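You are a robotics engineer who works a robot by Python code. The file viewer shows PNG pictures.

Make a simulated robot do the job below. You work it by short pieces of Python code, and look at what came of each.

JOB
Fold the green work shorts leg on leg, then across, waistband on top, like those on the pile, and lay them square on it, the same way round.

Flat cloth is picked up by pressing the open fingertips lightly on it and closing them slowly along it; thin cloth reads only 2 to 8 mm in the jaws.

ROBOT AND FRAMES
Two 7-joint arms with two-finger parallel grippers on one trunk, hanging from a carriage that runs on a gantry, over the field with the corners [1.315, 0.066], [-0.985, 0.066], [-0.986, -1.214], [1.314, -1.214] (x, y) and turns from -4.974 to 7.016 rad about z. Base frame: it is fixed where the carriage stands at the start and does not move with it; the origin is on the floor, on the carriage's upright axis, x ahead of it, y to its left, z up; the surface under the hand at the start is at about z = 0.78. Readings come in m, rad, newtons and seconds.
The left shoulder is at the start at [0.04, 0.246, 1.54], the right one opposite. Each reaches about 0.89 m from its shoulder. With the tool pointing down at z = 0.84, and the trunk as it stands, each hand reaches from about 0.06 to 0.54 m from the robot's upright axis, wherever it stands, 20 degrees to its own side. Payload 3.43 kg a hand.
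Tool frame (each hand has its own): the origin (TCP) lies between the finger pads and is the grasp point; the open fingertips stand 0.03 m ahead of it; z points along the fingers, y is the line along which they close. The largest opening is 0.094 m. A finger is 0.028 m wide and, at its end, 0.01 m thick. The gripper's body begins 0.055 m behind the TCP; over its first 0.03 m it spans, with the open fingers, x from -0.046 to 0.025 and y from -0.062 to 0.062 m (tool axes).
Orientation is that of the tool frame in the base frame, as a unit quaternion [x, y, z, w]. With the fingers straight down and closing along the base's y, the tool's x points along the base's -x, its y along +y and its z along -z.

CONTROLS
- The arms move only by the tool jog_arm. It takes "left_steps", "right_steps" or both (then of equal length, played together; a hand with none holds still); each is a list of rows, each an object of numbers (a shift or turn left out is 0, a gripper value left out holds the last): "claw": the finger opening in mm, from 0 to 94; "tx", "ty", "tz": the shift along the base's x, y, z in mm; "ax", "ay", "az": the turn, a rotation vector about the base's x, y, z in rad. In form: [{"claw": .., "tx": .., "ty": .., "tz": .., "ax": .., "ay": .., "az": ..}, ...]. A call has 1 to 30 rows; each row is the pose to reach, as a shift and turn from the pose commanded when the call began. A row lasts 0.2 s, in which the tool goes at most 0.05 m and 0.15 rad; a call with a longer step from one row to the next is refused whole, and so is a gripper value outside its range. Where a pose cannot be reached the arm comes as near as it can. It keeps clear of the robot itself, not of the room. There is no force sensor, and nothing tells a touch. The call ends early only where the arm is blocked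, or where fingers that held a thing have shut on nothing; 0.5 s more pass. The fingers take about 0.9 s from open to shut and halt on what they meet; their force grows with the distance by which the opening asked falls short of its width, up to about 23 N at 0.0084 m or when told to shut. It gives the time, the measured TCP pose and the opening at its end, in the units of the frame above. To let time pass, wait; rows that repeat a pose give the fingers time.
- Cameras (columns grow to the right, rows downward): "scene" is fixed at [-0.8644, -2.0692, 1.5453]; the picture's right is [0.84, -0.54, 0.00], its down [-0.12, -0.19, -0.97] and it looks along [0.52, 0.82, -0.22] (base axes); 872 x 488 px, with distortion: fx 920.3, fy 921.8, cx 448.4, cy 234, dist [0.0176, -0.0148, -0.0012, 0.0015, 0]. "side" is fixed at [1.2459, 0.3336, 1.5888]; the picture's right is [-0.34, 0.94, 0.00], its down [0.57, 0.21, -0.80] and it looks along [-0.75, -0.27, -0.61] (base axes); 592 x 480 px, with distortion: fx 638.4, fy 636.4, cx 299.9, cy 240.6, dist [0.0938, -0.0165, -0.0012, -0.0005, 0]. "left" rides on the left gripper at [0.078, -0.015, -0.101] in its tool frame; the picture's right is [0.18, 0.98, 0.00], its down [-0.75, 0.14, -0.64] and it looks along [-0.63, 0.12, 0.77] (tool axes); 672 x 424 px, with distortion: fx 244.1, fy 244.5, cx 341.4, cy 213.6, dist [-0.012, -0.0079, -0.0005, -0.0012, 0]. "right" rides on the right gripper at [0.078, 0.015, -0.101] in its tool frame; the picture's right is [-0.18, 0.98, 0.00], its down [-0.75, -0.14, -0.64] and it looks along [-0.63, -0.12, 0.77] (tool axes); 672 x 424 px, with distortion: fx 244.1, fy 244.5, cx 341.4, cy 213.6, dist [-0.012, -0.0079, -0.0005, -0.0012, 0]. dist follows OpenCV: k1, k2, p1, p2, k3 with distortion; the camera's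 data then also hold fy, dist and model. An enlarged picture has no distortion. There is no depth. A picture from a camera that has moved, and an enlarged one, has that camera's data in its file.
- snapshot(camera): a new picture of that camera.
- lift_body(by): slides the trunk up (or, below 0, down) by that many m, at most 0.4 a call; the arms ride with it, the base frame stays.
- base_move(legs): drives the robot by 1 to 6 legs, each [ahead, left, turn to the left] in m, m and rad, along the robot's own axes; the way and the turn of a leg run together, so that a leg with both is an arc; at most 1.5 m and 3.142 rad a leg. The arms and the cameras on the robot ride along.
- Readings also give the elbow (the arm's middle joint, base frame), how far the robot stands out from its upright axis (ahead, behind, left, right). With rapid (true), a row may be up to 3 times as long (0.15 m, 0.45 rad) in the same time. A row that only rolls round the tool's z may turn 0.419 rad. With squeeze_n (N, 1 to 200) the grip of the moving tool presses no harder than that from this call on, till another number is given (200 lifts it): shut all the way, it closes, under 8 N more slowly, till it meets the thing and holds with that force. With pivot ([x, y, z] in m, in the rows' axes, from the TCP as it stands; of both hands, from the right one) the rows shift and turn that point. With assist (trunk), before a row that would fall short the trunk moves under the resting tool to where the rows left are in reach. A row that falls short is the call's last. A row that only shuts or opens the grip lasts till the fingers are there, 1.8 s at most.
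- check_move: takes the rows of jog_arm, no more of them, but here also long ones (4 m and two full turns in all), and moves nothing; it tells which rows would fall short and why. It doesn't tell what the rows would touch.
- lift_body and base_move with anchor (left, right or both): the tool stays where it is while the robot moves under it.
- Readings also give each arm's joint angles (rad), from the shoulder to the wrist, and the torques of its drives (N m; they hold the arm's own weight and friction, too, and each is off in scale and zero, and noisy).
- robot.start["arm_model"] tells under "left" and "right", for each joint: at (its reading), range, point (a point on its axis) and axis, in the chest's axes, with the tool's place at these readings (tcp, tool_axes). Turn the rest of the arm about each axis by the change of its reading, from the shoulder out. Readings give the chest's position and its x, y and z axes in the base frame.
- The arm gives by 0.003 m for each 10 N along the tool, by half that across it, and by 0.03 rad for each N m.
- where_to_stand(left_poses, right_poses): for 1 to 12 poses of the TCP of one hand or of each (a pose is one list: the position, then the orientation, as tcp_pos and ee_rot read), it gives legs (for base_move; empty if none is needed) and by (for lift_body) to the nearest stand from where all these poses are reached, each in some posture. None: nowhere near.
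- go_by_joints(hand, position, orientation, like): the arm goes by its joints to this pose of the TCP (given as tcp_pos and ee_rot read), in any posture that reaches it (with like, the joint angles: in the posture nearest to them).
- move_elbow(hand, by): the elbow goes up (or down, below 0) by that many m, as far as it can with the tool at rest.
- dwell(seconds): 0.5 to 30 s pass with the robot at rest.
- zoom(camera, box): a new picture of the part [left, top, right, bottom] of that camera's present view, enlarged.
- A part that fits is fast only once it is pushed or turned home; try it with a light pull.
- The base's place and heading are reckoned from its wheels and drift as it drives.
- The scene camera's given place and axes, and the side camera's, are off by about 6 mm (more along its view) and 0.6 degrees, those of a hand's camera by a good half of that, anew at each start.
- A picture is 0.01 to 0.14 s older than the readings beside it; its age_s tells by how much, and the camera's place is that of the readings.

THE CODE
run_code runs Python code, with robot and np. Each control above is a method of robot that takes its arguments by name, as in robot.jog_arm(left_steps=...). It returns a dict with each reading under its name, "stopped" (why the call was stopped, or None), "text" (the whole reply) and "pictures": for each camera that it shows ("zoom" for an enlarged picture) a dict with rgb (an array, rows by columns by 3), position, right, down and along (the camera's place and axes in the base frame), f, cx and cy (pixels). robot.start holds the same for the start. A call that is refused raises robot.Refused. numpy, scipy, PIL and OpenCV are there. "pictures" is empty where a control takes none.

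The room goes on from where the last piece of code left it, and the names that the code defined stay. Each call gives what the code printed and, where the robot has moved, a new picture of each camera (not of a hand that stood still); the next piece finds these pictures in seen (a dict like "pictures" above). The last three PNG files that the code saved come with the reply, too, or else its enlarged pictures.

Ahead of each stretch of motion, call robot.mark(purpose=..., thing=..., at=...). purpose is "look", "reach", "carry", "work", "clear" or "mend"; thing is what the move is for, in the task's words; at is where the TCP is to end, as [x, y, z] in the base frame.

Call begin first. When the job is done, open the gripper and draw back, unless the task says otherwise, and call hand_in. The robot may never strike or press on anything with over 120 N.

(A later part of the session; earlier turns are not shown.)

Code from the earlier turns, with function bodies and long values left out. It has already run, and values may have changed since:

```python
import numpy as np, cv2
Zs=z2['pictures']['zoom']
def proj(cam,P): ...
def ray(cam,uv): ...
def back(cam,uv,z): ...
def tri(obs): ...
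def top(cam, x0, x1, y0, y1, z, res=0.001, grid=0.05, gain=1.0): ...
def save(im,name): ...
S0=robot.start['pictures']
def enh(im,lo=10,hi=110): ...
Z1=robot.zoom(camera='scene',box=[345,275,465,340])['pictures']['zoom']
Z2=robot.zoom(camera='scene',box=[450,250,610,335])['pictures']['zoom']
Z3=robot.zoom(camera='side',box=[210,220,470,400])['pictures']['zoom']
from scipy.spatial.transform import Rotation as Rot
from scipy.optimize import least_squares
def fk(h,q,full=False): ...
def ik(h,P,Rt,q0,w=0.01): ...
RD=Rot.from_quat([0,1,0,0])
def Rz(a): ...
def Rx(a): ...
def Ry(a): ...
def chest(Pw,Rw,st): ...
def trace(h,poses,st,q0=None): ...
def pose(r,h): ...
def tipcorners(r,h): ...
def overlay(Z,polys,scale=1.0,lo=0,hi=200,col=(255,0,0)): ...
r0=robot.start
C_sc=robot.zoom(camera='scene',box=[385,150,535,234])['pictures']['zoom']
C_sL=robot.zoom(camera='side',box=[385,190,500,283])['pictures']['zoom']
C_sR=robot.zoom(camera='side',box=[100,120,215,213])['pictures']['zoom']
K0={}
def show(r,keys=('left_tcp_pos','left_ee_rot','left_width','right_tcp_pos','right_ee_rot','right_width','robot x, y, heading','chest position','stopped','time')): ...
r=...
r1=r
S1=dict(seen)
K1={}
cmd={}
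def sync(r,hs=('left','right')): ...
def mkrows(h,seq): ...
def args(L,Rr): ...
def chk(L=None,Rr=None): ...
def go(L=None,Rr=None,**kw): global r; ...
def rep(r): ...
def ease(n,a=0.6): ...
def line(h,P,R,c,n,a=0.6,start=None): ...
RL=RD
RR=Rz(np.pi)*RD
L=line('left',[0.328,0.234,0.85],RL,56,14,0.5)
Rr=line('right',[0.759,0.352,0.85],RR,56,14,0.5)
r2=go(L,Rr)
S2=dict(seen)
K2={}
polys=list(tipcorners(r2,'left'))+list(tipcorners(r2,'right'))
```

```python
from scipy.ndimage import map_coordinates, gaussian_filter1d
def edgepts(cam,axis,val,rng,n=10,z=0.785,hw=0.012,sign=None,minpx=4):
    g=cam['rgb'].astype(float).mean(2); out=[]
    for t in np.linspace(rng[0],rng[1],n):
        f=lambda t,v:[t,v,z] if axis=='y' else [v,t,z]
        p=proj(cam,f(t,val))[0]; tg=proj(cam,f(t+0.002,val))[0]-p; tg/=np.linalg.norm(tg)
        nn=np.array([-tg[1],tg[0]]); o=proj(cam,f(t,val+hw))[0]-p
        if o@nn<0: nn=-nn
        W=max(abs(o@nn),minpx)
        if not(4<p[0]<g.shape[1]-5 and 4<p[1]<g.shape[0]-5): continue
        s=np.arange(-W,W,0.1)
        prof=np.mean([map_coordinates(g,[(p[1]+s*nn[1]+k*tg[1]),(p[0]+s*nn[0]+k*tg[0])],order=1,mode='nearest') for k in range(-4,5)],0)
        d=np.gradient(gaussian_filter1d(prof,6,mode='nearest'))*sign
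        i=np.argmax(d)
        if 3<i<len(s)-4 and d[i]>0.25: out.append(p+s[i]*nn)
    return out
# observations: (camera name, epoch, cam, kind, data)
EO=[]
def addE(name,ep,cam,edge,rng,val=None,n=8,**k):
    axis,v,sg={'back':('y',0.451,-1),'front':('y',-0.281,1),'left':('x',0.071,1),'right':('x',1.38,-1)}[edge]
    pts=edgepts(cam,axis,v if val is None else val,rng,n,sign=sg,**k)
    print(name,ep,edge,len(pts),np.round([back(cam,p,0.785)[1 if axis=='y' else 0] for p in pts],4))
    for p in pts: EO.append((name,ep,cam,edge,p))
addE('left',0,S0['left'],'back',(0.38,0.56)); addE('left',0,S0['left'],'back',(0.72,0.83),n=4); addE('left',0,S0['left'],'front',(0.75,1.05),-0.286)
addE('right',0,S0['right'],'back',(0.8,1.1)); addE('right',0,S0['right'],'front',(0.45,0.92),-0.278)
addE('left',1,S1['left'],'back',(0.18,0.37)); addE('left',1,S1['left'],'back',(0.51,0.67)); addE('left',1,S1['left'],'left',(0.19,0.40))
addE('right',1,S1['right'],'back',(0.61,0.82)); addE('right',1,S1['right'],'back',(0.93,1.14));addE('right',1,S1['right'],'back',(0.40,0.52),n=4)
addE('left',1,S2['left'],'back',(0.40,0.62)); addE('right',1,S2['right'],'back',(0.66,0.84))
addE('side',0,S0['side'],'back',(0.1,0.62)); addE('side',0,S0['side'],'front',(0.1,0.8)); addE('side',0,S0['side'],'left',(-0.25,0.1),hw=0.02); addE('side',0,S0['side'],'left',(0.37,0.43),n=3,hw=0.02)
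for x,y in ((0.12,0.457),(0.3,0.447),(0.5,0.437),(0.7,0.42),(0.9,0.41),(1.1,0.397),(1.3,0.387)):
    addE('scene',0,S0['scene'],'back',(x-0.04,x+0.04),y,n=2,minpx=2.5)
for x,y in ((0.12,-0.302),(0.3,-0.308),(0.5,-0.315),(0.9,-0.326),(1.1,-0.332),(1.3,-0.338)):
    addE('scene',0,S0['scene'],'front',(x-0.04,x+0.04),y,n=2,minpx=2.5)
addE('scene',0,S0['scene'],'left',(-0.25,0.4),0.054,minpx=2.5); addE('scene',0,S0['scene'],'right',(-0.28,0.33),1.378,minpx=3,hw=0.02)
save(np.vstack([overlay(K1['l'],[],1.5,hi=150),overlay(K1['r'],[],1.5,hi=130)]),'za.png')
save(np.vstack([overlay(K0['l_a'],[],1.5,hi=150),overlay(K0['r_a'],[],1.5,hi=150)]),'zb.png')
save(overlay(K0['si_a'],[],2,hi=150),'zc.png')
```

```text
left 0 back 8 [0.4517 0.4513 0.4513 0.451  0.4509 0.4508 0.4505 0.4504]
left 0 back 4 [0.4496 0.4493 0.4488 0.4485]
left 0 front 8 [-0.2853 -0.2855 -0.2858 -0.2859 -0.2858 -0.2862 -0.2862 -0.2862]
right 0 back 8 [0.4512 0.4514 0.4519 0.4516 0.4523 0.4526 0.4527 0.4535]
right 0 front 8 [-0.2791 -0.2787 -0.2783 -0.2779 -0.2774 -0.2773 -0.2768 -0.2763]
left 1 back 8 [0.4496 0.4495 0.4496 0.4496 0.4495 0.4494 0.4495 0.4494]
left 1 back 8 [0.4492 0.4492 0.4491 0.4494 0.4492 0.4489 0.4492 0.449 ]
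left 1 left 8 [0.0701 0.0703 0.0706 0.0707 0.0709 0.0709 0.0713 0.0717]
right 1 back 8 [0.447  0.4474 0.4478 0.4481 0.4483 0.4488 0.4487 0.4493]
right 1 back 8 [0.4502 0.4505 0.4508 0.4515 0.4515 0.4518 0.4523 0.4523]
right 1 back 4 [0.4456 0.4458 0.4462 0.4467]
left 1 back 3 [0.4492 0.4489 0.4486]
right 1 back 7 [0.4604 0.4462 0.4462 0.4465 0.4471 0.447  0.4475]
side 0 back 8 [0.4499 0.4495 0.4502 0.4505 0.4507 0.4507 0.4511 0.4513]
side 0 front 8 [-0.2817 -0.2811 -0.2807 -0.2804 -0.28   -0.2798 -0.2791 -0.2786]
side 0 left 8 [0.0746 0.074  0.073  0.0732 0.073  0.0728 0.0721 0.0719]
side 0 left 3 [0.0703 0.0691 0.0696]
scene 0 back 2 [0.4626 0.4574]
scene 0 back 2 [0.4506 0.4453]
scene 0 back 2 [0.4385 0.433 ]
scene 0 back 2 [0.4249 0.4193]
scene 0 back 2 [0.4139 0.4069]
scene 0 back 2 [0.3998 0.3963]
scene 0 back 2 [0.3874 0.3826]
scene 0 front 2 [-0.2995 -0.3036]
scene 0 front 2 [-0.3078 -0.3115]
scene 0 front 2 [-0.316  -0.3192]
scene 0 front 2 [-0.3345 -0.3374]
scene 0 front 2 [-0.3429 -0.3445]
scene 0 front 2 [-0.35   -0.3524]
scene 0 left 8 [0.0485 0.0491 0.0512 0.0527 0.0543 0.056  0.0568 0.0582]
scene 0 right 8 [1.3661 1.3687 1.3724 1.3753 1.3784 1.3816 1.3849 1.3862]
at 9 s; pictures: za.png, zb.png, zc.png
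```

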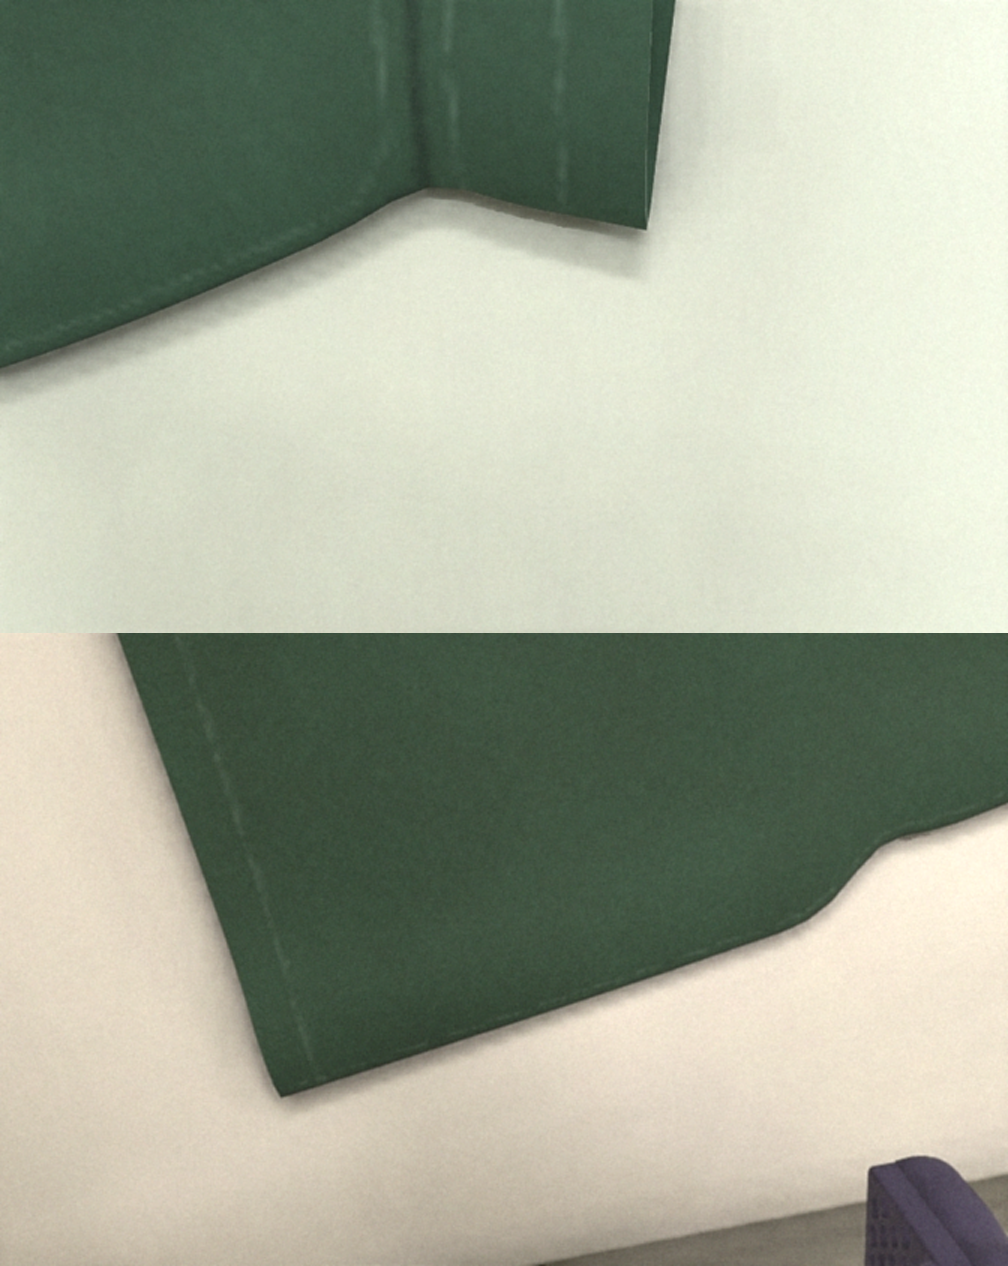

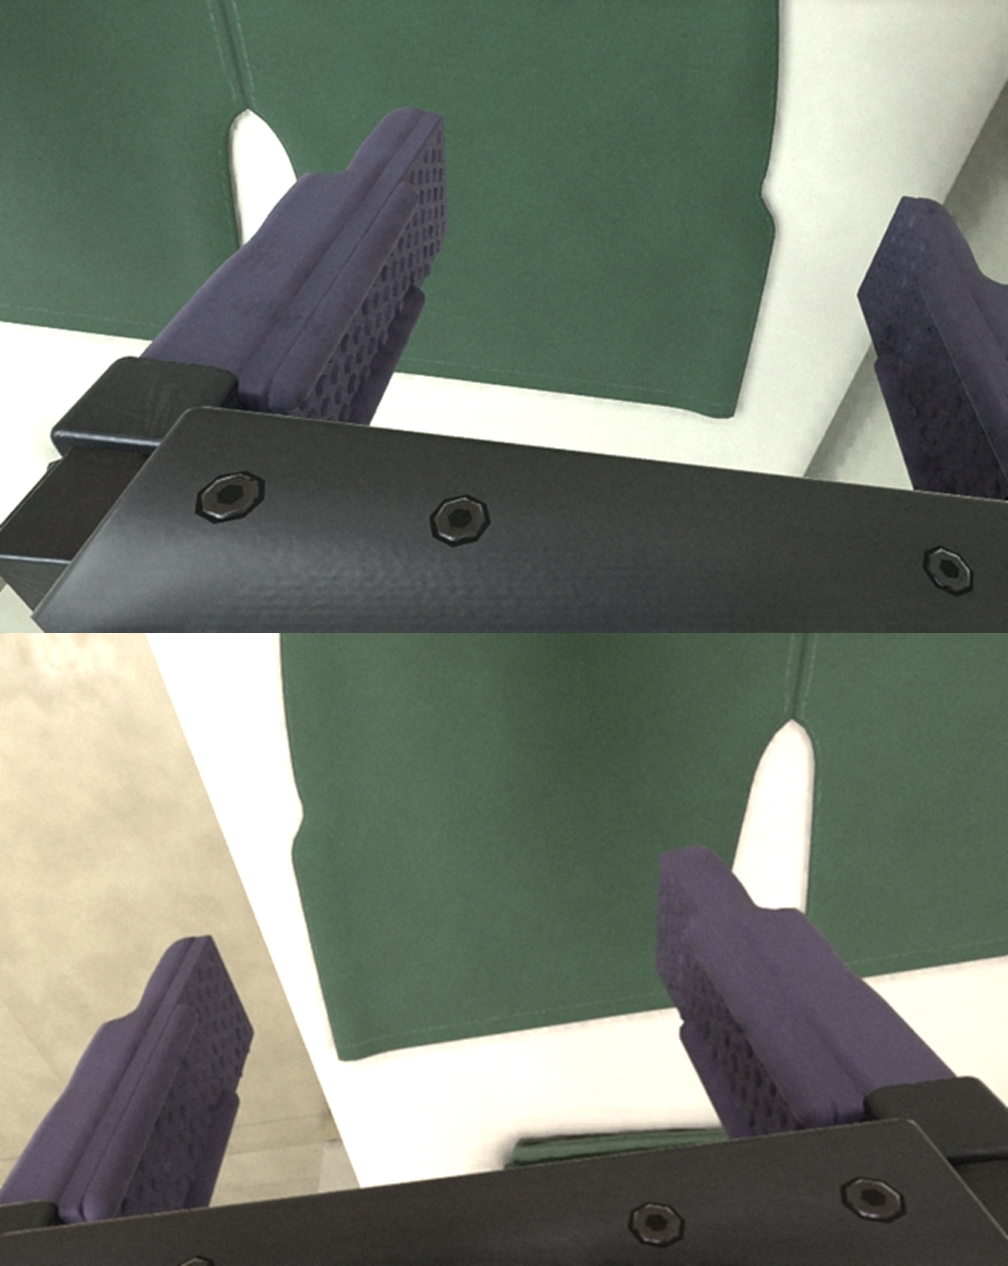

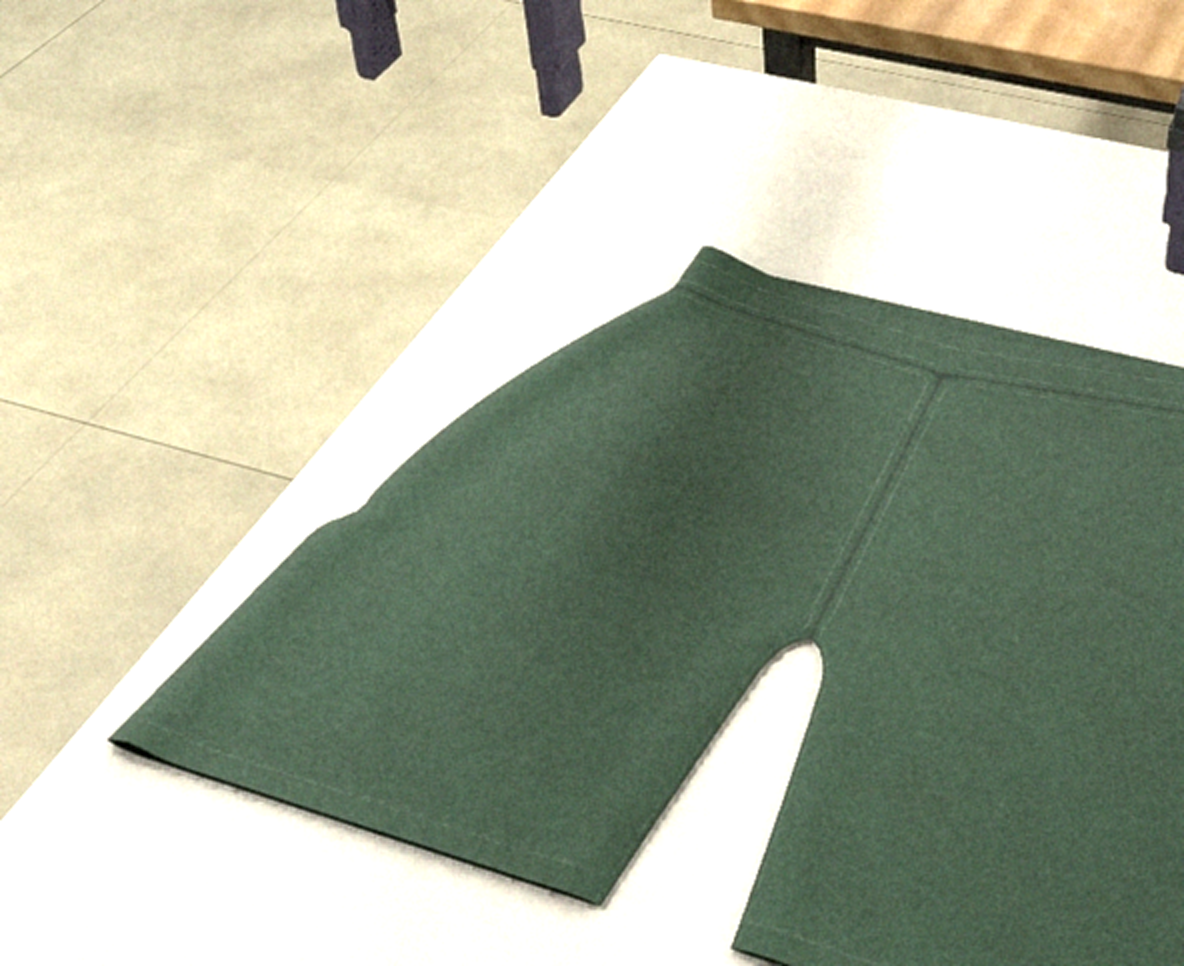

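```python
def uvs(u,v,s=1.5,dv=0,du=0): return np.array([(u-du+0.5)/s-0.5,(v-dv+0.5)/s-0.5])
PO=[('W','left',1,K1['l'],uvs(647,229),2),('W','left',1,K2['l'],uvs(641,149),2),('W','side',0,K2['si'],uvs(479,446),2),('W','scene',0,K2['sc'],uvs(92,566),2),('W','side',0,Z3,uvs(749,275),1.5),('W','scene',0,Z1,uvs(113,175),2),
('H','right',1,K1['r'],uvs(282,1096,dv=633),2),('H','right',1,K2['r'],uvs(290,761,dv=633),2),('H','left',0,K0['l_a'],uvs(735,414),2),
('C','left',0,K0['l_a'],uvs(247,109),1.5),('C','right',0,K0['r_a'],uvs(792,719,dv=633),1.5),('C','side',0,K0['si_a'],uvs(811,640,2),1.5),('C','scene',0,K2['sc'],uvs(1139,604),3),
('H2','side',0,K0['si_a'],uvs(108,741,2),1),('H2','scene',0,Z2,uvs(1206,536),2),('H2','right',0,K0['r_a'],uvs(338,1057,dv=633),2),
('I1','side',0,K0['si_a'],uvs(733,948,2),1),('I1','scene',0,Z2,uvs(576,294),2),
('J','side',0,K0['si_a'],uvs(940,377,2),1),('J','scene',0,Z1,uvs(688,350),3),('J','left',1,S2['left'],np.array([93,157.]),1.5)]
# finger obs: cam name, epoch of robot, cam, reading, hand, side(+-1), x(-1,0,1), out(mm), uv, sigma
FO=[('left',1,K2['l'],r2,'left',-1,1,0,uvs(211,258),2),('left',1,K2['l'],r2,'left',1,1,0,uvs(712,348),2),('left',1,K2['l'],r2,'left',1,-1,0,uvs(645,535),2),
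('right',1,K2['r'],r2,'right',-1,1,0,uvs(233,968,dv=633),2),('right',1,K2['r'],r2,'right',-1,-1,0,uvs(296,1152,dv=633),2),('right',1,K2['r'],r2,'right',1,1,0,uvs(720,881,dv=633),2),
('left',0,K0['l_a'],r0,'left',-1,1,0,uvs(442,114),1.2),('left',0,K0['l_a'],r0,'left',-1,-1,0,uvs(445,236),2),('left',0,K0['l_a'],r0,'left',1,1,0,uvs(903,197),1.2),('left',0,K0['l_a'],r0,'left',1,-1,0,uvs(858,294),1.2),
('right',0,K0['r_a'],r0,'right',-1,1,0,uvs(209,936,dv=633),1.2),('right',0,K0['r_a'],r0,'right',-1,-1,0,uvs(253,1032,dv=633),1.2),('right',0,K0['r_a'],r0,'right',1,1,0,uvs(660,852,dv=633),1.2),('right',0,K0['r_a'],r0,'right',1,-1,0,uvs(656,970,dv=633),2),
('scene',0,C_sc,r0,'right',-1,0,7,uvs(1141,591),2.5),('scene',0,C_sc,r0,'right',1,0,0,uvs(941,530),2.5),('scene',0,C_sc,r0,'left',-1,0,7,uvs(270,554),2.5),('scene',0,C_sc,r0,'left',1,0,0,uvs(119,501),2.5),
('scene',1,K2['sc'],r2,'left',1,0,0,uvs(144,459),2.5),('scene',1,K2['sc'],r2,'left',-1,0,7,uvs(234,504),2.5),('scene',1,K2['sc'],r2,'right',-1,0,0,uvs(1018,239),2.5),('scene',1,K2['sc'],r2,'right',1,0,7,uvs(1114,275),2.5),
('side',0,C_sL,r0,'left',-1,-1,0,uvs(808,372,1.2,du=710),3),('side',0,C_sL,r0,'left',1,-1,0,uvs(1213,458,1.2,du=710),3),('side',0,C_sR,r0,'right',-1,-1,0,uvs(181,404,1.2),3),('side',0,C_sR,r0,'right',1,-1,0,uvs(527,476,1.2),3),
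('side',1,K2['si'],r2,'left',-1,-1,0,uvs(250,387),3),('side',1,K2['si'],r2,'left',1,-1,0,uvs(498,445),3)]
NAMES=['left','right','side','scene']; PN=['W','H','C','H2','I1','J']
P0=np.array([[0.308,0.251,0.795],[0.781,0.371,0.79],[0.597,0.055,0.785],[0.785,-0.26,0.79],[0.785,0.09,0.79],[0.365,0.055,0.787]])
def corr(cam,d):
    c=dict(cam); M=np.stack([cam['right'],cam['down'],cam['along']],1)
    U,_,Vt=np.linalg.svd(M); M=U@Vt
    c['position']=cam['position']+M@d[:3]; M2=M@Rot.from_rotvec(d[3:]).as_matrix()
    c['right'],c['down'],c['along']=M2.T; return c
PIV=np.array([0.545,-0.18,0])
def odo(P,o): return Rz(o[2]).apply(P-PIV)+PIV+[o[0],o[1],0]
def odocam(c,o):
    c=dict(c); c['position']=odo(c['position'],o)
    for k in ('right','down','along'): c[k]=Rz(o[2]).apply(c[k])
    return c
def resid(x):
    D={n:x[6*i:6*i+6] for i,n in enumerate(NAMES)}; yb,yf,xl,xr,zt,yaw=x[24:30]; o=x[30:33]; fg=x[33:36]; Pts=x[36:].reshape(-1,3)
    cache={}
    def C(n,ep,cam):
        k=id(cam)
        if k not in cache:
            c=corr(cam,D[n]); cache[k]=odocam(c,o) if (ep==1 and n in('left','right')) else c
        return cache[k]
    res=[]
    Ry_=Rz(yaw)
    for (n,ep,cam,e,p),rc in zip(EO,EOray):
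        c=C(n,ep,cam); d=rc[0]*c['right']+rc[1]*c['down']+rc[2]*c['along']
        A={'back':[0.7,yb,zt],'front':[0.7,yf,zt],'left':[xl,0,zt],'right':[xr,0,zt]}[e]
        t=np.array([np.cos(yaw),np.sin(yaw),0]) if e in('back','front') else np.array([-np.sin(yaw),np.cos(yaw),0])
        nn=np.cross(np.array(A)-c['position'],t); nn/=np.linalg.norm(nn)
        res.append(nn@d*cam['f']/0.6)
    for k,n,ep,cam,uv,s in PO: res+=list((proj(C(n,ep,cam),Pts[PN.index(k)])[0]-uv)/s)
    for n,ep,cam,rd,h,sd,xx,out,uv,s in FO:
        P,R,w=pose(rd,h); Q=P+R.apply([xx*(0.014+fg[2]),sd*(w/2+fg[0]+out/1000),0.03+fg[1]])
        if ep==1: Q=odo(Q,o)
        res+=list((proj(C(n,ep,cam),Q)[0]-uv)/s)
    for n in NAMES:
        sp,sr=(0.003,0.005) if n in('left','right') else (0.007,0.009)
        res+=list(D[n][:3]/sp)+list(D[n][3:]/sr)
    res+=[o[0]/0.004,o[1]/0.004,o[2]/0.006,fg[0]/0.001,fg[1]/0.0007,fg[2]/0.001]
    return np.array(res)
EOray=[]
for n,ep,cam,e,p in EO:
    d=ray(cam,p); EOray.append(np.array([d@cam['right'],d@cam['down'],d@cam['along']]))
x0=np.r_[np.zeros(24),0.45,-0.28,0.071,1.42,0.785,0,np.zeros(6),P0.ravel()]
s=least_squares(resid,x0,loss='soft_l1',x_scale=0.003)
X=s.x; cov=np.linalg.inv(s.jac.T@s.jac); sd=np.sqrt(np.diag(cov))
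for i,n in enumerate(NAMES): print(n,np.round(X[6*i:6*i+6],4))
print('table',np.round(X[24:30],4),np.round(sd[24:30],4)); print('odo',np.round(X[30:33],4),'finger',np.round(X[33:36],4))
for k,p in zip(PN,X[36:].reshape(-1,3)): print(k,np.round(p,4))
f=resid(X); print('rms',np.sqrt(np.mean(f**2)),np.round(f[len(EO):],1))
CAL={n:X[6*i:6*i+6] for i,n in enumerate(NAMES)}
```

```text
left [ 0.0004 -0.0008  0.0052 -0.0026  0.0034  0.0001]
right [-0.0033  0.0008  0.0032 -0.0025 -0.0039  0.0088]
side [ 0.0001 -0.0021 -0.0017 -0.0021  0.0022  0.0051]
scene [-0.0007 -0.0088 -0.0002 -0.0012  0.0011 -0.0196]
table [ 0.4538 -0.284   0.0651  1.4591  0.7791 -0.0022] [0.0006 0.0008 0.0011 0.004  0.0009 0.0017]
odo [-0.0011  0.0004 -0.0003] finger [ 0.001  -0.0001 -0.0003]
W [0.3044 0.2556 0.7865]
H [0.7819 0.3741 0.7849]
C [0.5952 0.0568 0.7826]
H2 [ 0.7839 -0.2595  0.7857]
I1 [0.7835 0.0913 0.7814]
J [0.3669 0.0557 0.7826]
rms 1.2118383851983625 [-0.2 -0.6  0.2  0.2  0.1 -0.5 -0.4  0.1  0.4  0.3 -0.2  0.4 -0.2 -0.1
 -0.1  0.1 -0.3 -0.3  0.2  0.6  0.  -0.1 -0.  -1.   0.   0.7  0.3 -0.3
  0.3  0.3  0.3  0.6  0.2 -0.1  0.3  0.1 -0.1 -0.1 -0.4  0.5 -0.1  0.7
  0.3  0.2 -0.2 -0.7 -0.5 -0.7 -3.2 -2.1 -2.2 -1.2 -0.2 -3.3  0.3  1.3
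  0.7 -1.3 -0.3 -0.4 -0.7  0.5  0.5  1.1  0.4  1.8  0.7  2.2  0.3  0.
 -0.1 -0.1 -0.1 -0.4 -0.1 -0.2  0.1 -0.4 -0.3 -0.3 -0.9 -0.1  0.2 -1.1
 -0.2 -0.7 -0.6  0.   0.5 -0.1 -0.8  0.3  0.3  0.2 -0.6  0.1 -0.3 -0.3
  0.1 -0.3  1.7 -0.5  0.7  0.  -1.1  0.3  1.1 -0.5 -0.8  1.8  0.  -0.3
 -0.2 -0.2  0.2  0.6 -0.1 -1.3 -0.  -0.1  0.1 -2.2 -0.3  0.1 -0.1  1.
 -0.2 -0.3]
at 9 s; pictures: none, as the robot has not moved
```

```python
def cal(name,cam): return corr(cam,CAL[name])
ZT=0.779
L=line('left',[0.327,0.2355,0.810],RL,None,7,1.0); Rr=line('right',[0.760,0.3525,0.810],RR,None,7,1.0)
r3=go(L,Rr)
def look(hs=('left','right'),box=(230,80,470,231),hi=140,name='za.png'):
    ims=[]; out={}
    for h in hs:
        Z=robot.zoom(camera=h,box=list(box))['pictures']['zoom']; out[h]=Z
        ims.append(enh(Z['rgb'],0,hi))
    save(np.hstack(ims),name); return out
def zs(cam,box,name,hi=170,scale=1.5):
    Z=robot.zoom(camera=cam,box=list(box))['pictures']['zoom']
    save(cv2.resize(enh(Z['rgb'],0,hi),None,fx=scale,fy=scale,interpolation=cv2.INTER_CUBIC),name); return Z
_=look(); _=zs('scene',[345,235,495,319],'zb.png')
```

```text
t 11.3 stopped None chest [ 0.5485 -0.1831  1.4599]
left [0.3272 0.2359 0.8126] err mm [0.2 0.4 2.6] rot err [-0.008  0.006 -0.006] w 55.7
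   q [ 0.06  0.14 -0.13  1.27 -0.55 -1.28 -0.91] tau [ 1.455e+01  1.550e+00 -1.000e-02  2.920e+00  3.000e-02  9.100e-01
 -1.100e-01]
right [0.7597 0.3536 0.8119] err mm [-0.3  1.1  1.9] rot err [-0.008 -0.006 -0.002] w 55.4
   q [ 0.56  0.08 -0.31  0.59 -0.48 -1.07 -0.93] tau [16.77 -0.73  1.13  4.65  0.05  0.63  0.15]
["left joints allow a turn about the tool's z of: [4.014, -2.443]", "right joints allow a turn about the tool's z of: [5.585, -2.618]"]
at 11 s; pictures: scene, right, left, side, za.png, zb.png
```

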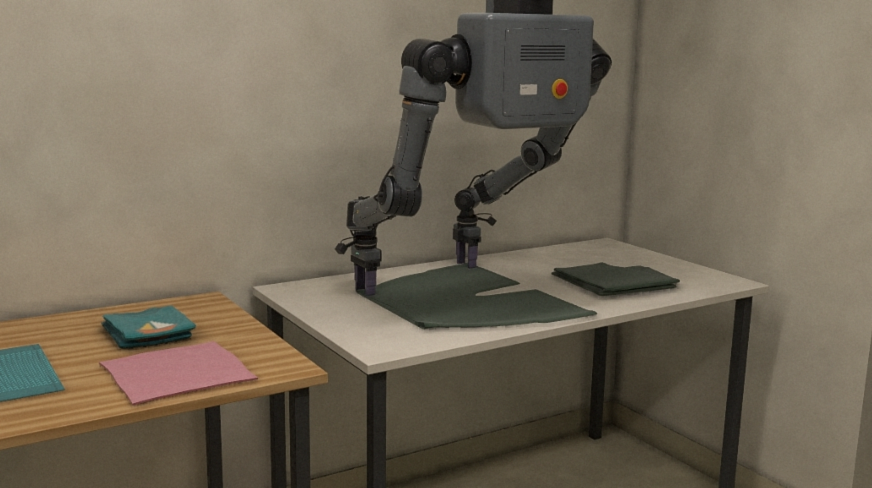

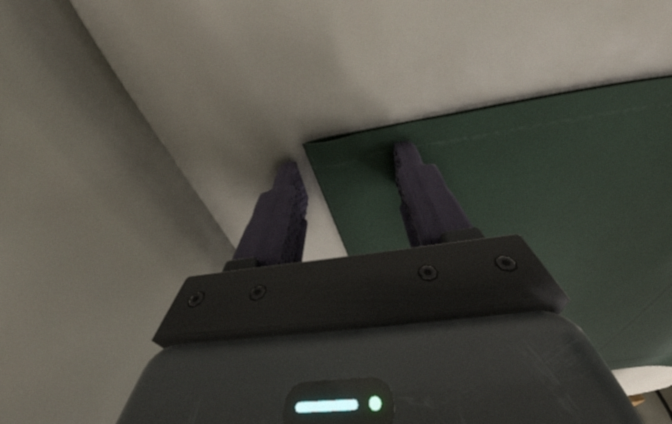

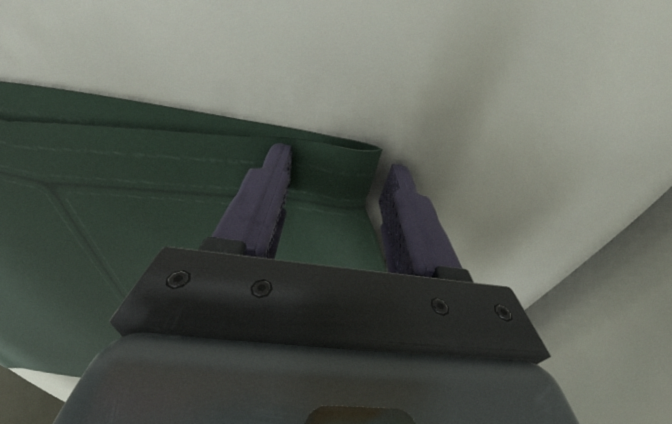

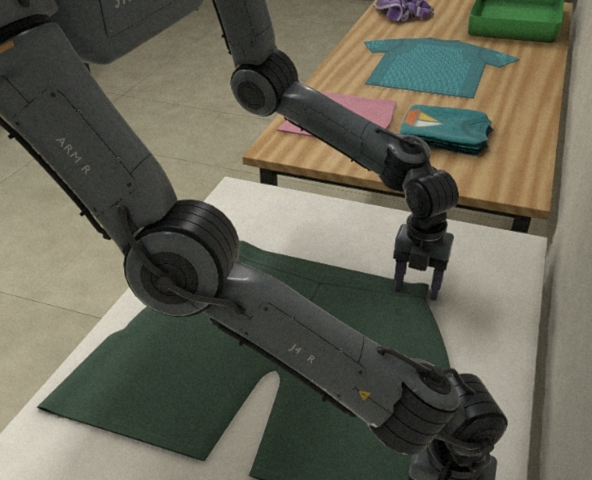

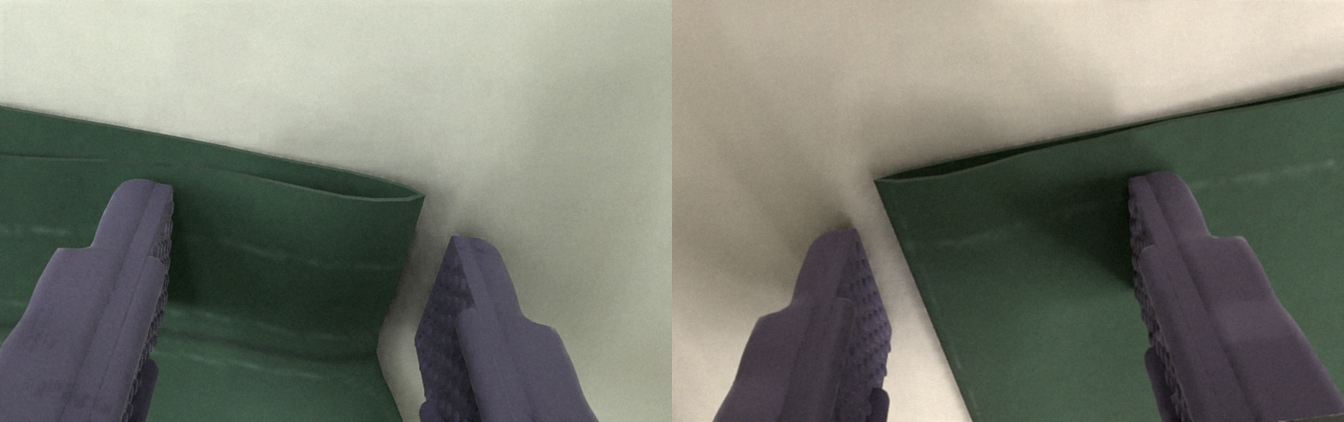

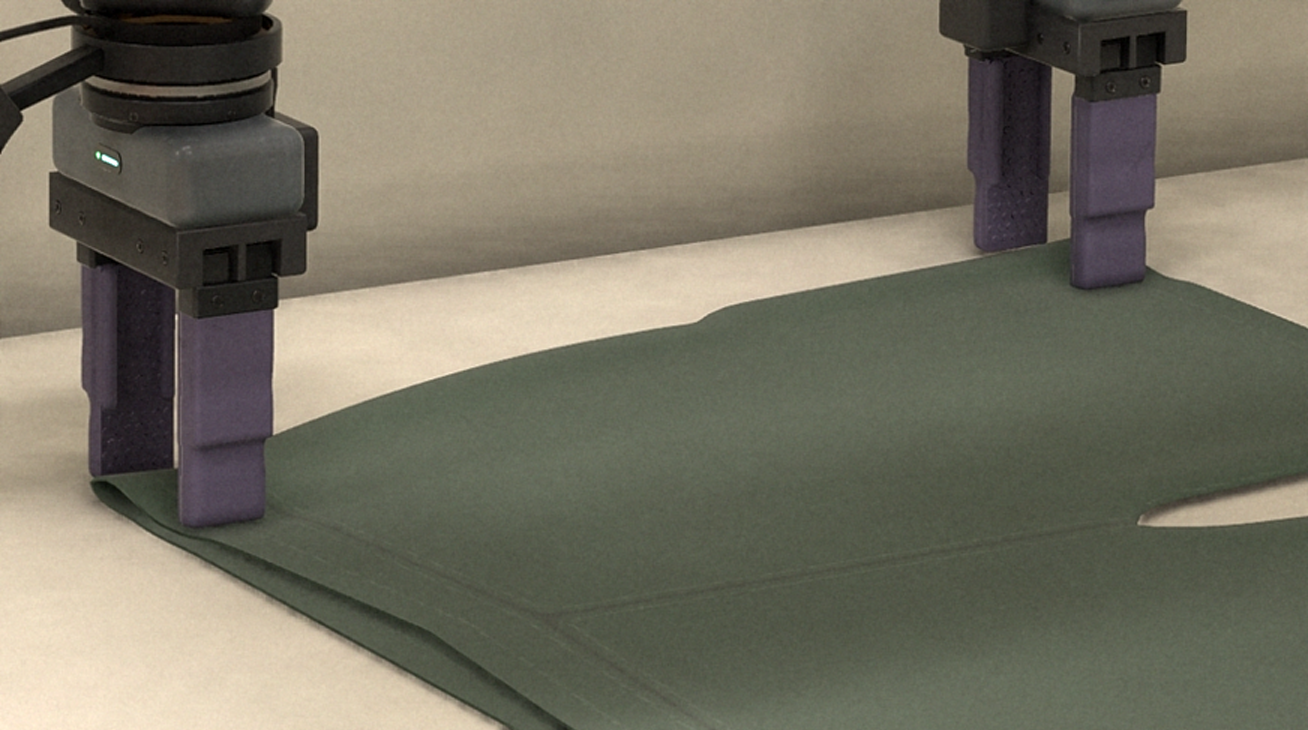

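```python
def tcp_from_tip(F,R,s,w): return np.array(F)-R.apply([0,s*w/2000,0.03])
def tip_from_tcp(P,R,s,w): return np.array(P)+R.apply([0,s*w/2000,0.03])
def closing(h,s,w0,tiltv,wend=6,step=4):
    P,R0,_=cmd[h]; F=tip_from_tcp(P,R0,s,w0); seq=[]
    ws=list(np.arange(w0-step,11.9,-step))+[0,0,0]
    prev=w0
    for i,w in enumerate(ws):
        R=Rot.from_rotvec(np.array(tiltv)*min(1,(i+1)/2))*R0
        wm=max(prev,wend) if w>0 or prev>0 else wend
        seq.append((tcp_from_tip(F,R,s,wm),R,w)); prev=w
    return seq
L=closing('left',-1,56,[-0.04,0,0]); Rr=closing('right',1,56,[-0.04,0,0])
robot.mark(purpose='reach',thing='pinch the side seam of the green work shorts at waist and hem',at=[float(v) for v in Rr[-1][0]])
r4=go(L,Rr)
_=look(); _=zs('scene',[345,235,495,319],'zb.png')
```

```text
t 14.2 stopped None chest [ 0.5485 -0.1824  1.4597]
left [0.3277 0.2153 0.8129] err mm [0.7 3.6 3. ] rot err [0.01 0.   0.  ] w 8.7
   q [ 0.01  0.14 -0.1   1.33 -0.58 -1.31 -0.89] tau [ 9.56  3.65 -0.34  2.54 -0.48 -0.42  0.  ]
right [0.7591 0.3332 0.813 ] err mm [-0.9  4.5  3.1] rot err [0.004 0.    0.   ] w 11.5
   q [ 0.49  0.1  -0.28  0.71 -0.55 -1.14 -0.88] tau [13.23  1.14  1.13  3.72 -0.21 -0.49  0.17]
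["left joints allow a turn about the tool's z of: [4.014, -2.618]", "right joints allow a turn about the tool's z of: [6.283, -4.014]"]
at 14 s; pictures: scene, right, left, side, za.png, zb.png
```

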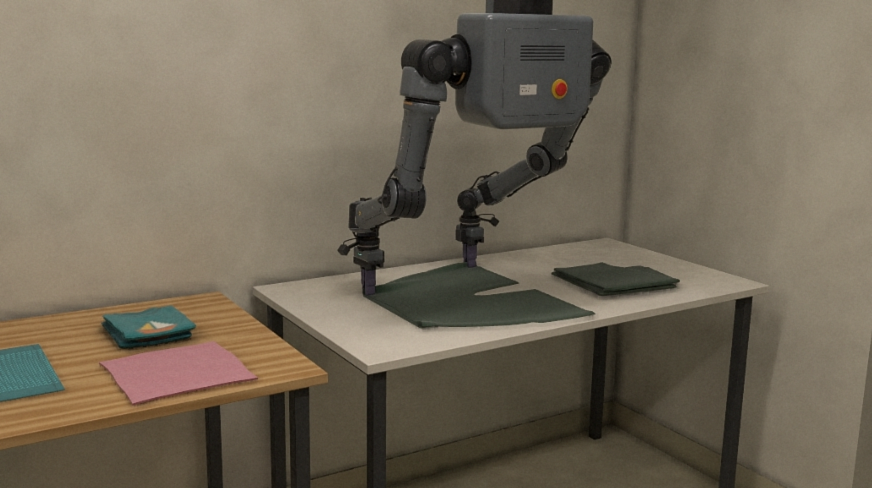

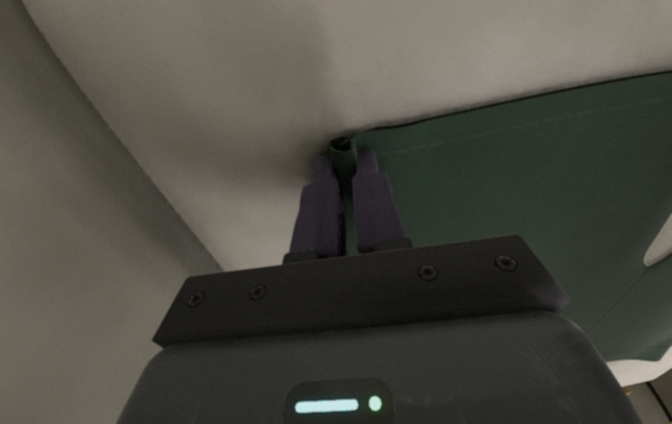

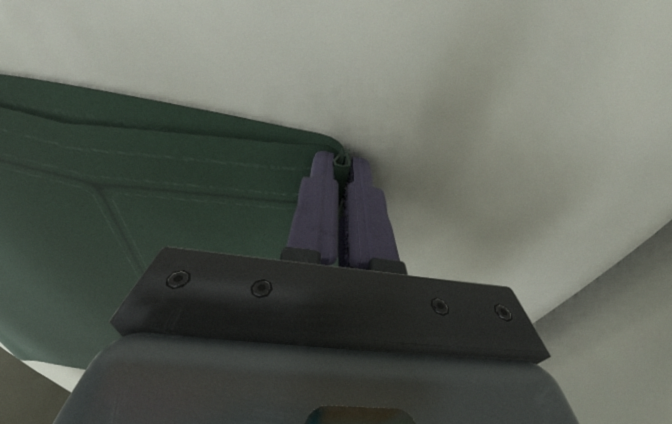

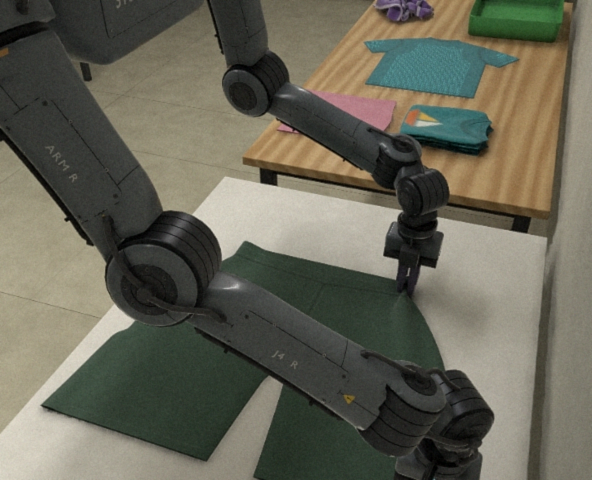

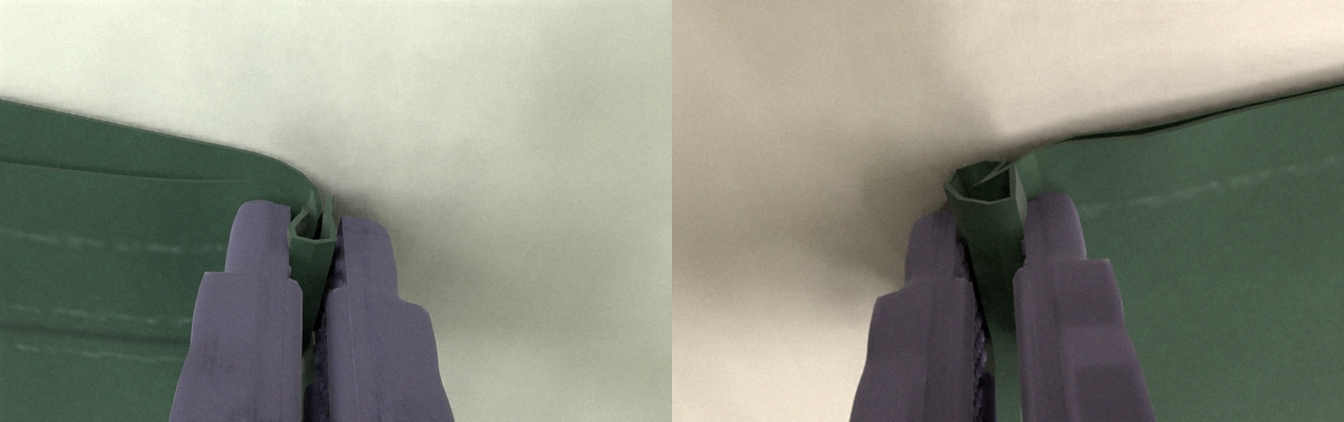

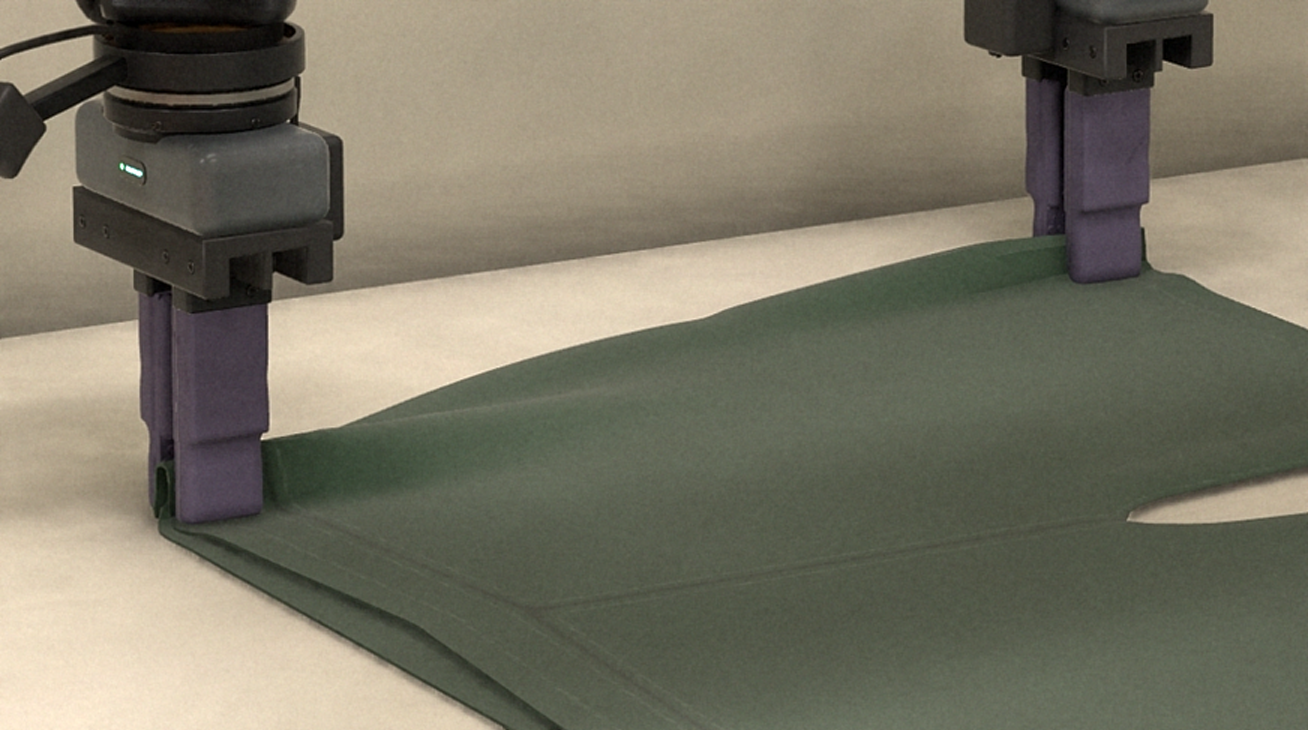

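```python
S4=dict(seen)
_=look(box=(290,110,400,180),hi=110)
def top2(c0,c1,x0,x1,y0,y1,z,res):
    return np.hstack([top(c0,x0,x1,y0,y1,z,res,gain=1.3),top(c1,x0,x1,y0,y1,z,res,gain=1.3)])
save(top2(cal('side',S0['side']),cal('side',S4['side']),0.25,0.85,-0.32,0.42,0.784,0.0008),'zb.png')
Zt=robot.zoom(camera='scene',box=[340,230,620,360])['pictures']['zoom']
save(top2(cal('scene',Zs),cal('scene',Zt),0.25,0.85,-0.32,0.42,0.784,0.0008),'zc.png')
```

```text
at 14 s; pictures: za.png, zb.png, zc.png
```

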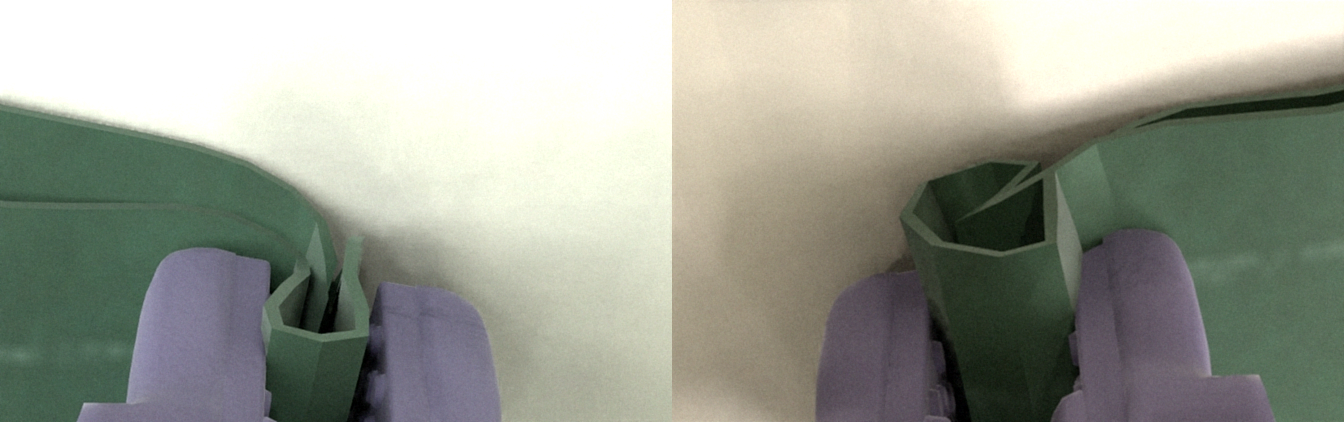

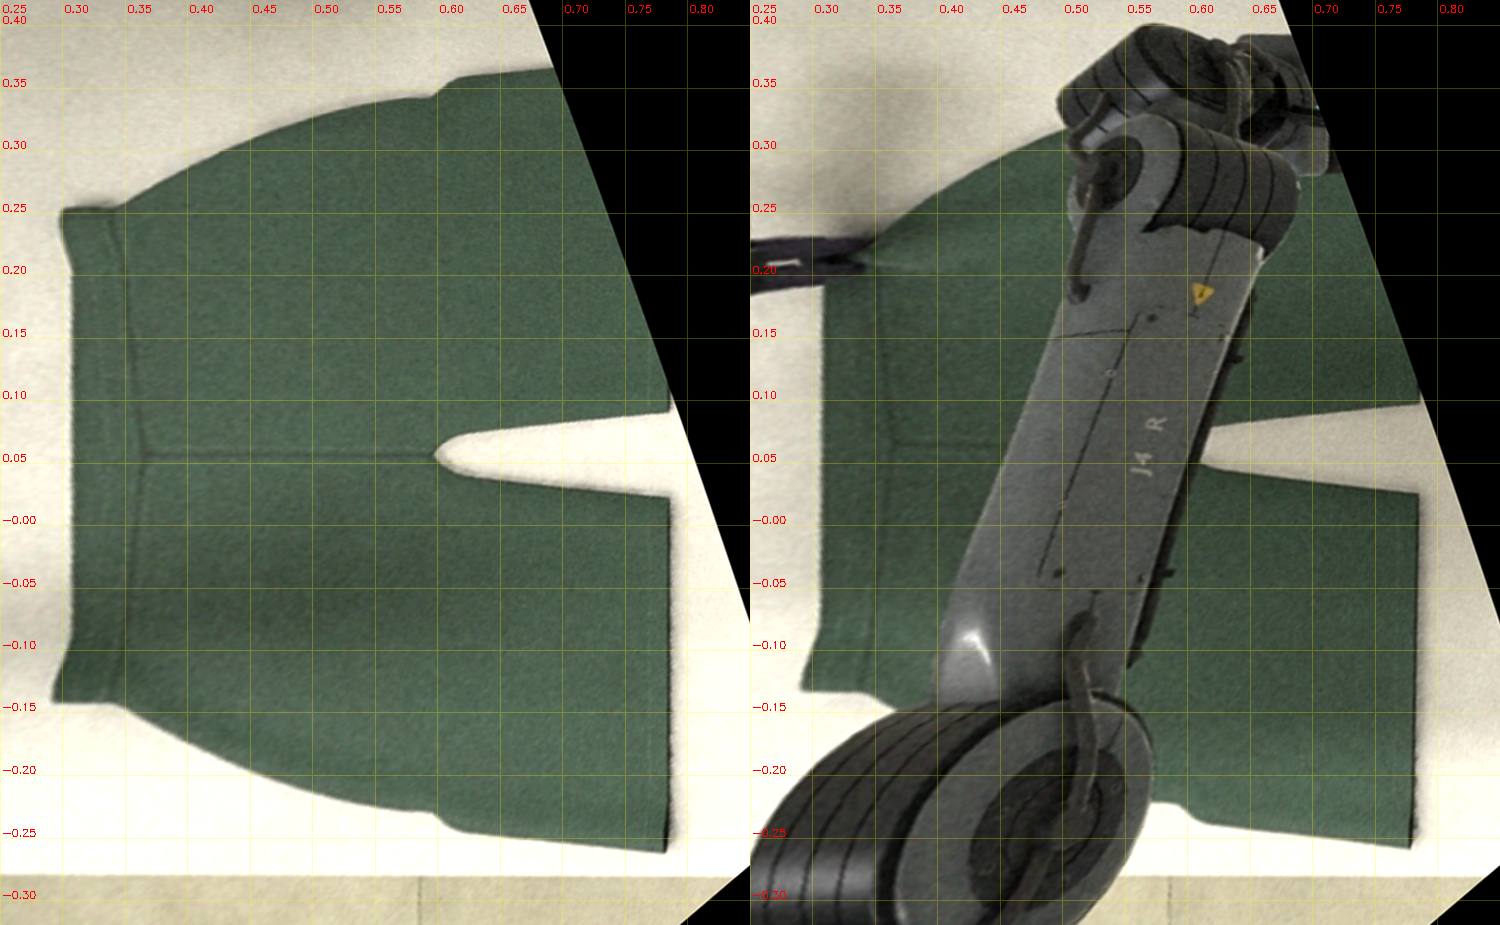

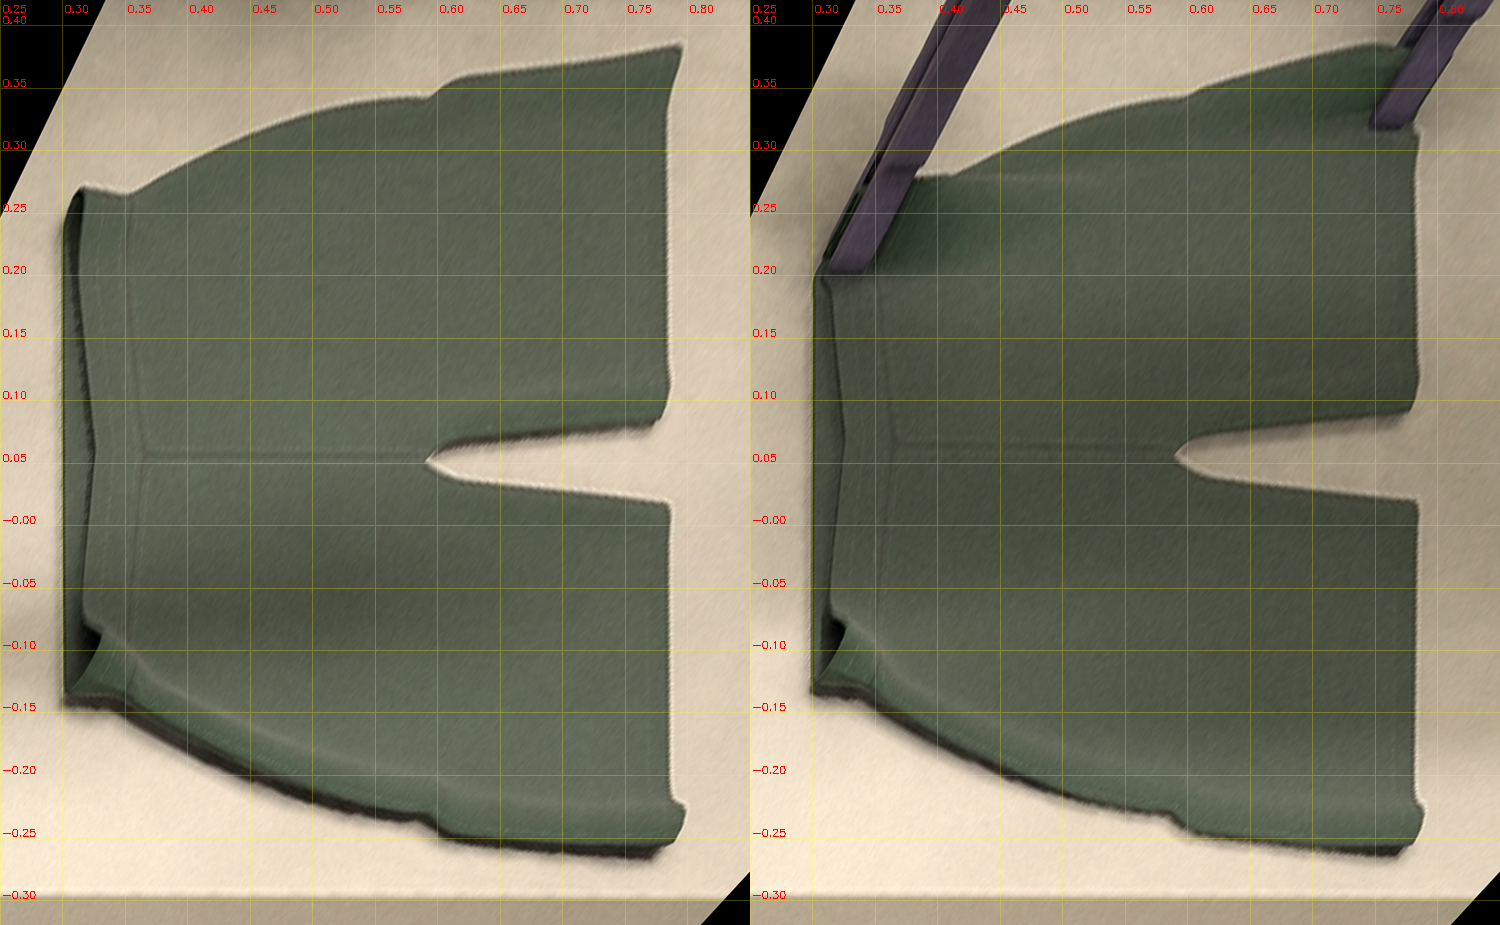

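```python
def E_of(P,R): return np.array(P)+R.apply([0,0,0.03])
def P_of(E,R): return np.array(E)-R.apply([0,0,0.03])
def arc1(h,R0,yc,dy1,z1,dx,t1,n):
    E0=E_of(*cmd[h][:2]); l=E0[1]-yc; r1=np.hypot(dy1,z1); p1=np.arctan2(z1,dy1); seq=[]
    for s in ease(n,0.7):
        rr=l+(r1-l)*np.sin(np.pi*s/2); R=Rx(-0.04+(t1+0.04)*s**1.5)*R0
        E=[E0[0]+dx*s,yc+rr*np.cos(p1*s),ZT+0.003+rr*np.sin(p1*s)]
        seq.append((P_of(E,R),R,0))
    return seq
L=arc1('left',RL,0.066,0.075,0.112,0.001,0.3,13); Rr=arc1('right',RR,0.0615,0.075,0.233,-0.005,0.3,13)
print(np.round([np.linalg.norm(E_of(a[0],a[1])-E_of(b[0],b[1])) for a,b in zip(L,Rr)],4))
t=chk(L,Rr)
if 'every row' in t:
    robot.mark(purpose='work',thing='fold the green work shorts leg on leg',at=[0.753,-0.226,0.817])
    r5=go(L,Rr)
    _=zs('scene',[330,170,620,345],'zb.png')
```

```text
[0.4482 0.4476 0.4469 0.4462 0.4455 0.4449 0.4444 0.444  0.4438 0.4437
 0.4437 0.4438 0.4438]
every row is in reach
t 17.4 stopped None chest [ 0.5485 -0.1832  1.4601]
left [0.3285 0.1317 0.9218] err mm [ 0.5 -0.4 -0.9] rot err [-0.001  0.002 -0.002] w 8.7
   q [-0.44  0.41 -0.24  2.04 -0.36 -1.21 -0.76] tau [ 4.94  4.58  0.69  4.94  0.19  0.09 -0.03]
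right [0.7544 0.1275 1.0436] err mm [-0.6 -0.1 -0.1] rot err [-0.005  0.001 -0.004] w 9.2
   q [-0.43 -0.16  0.12  2.35 -0.85 -1.62 -0.93] tau [ 4.43 -2.32 -1.1   7.61  0.3   0.13  0.08]
["left joints allow a turn about the tool's z of: [4.014, -2.094]", "right joints allow a turn about the tool's z of: [4.538, -0.349]"]
at 18 s; pictures: scene, right, left, side, zb.png
```

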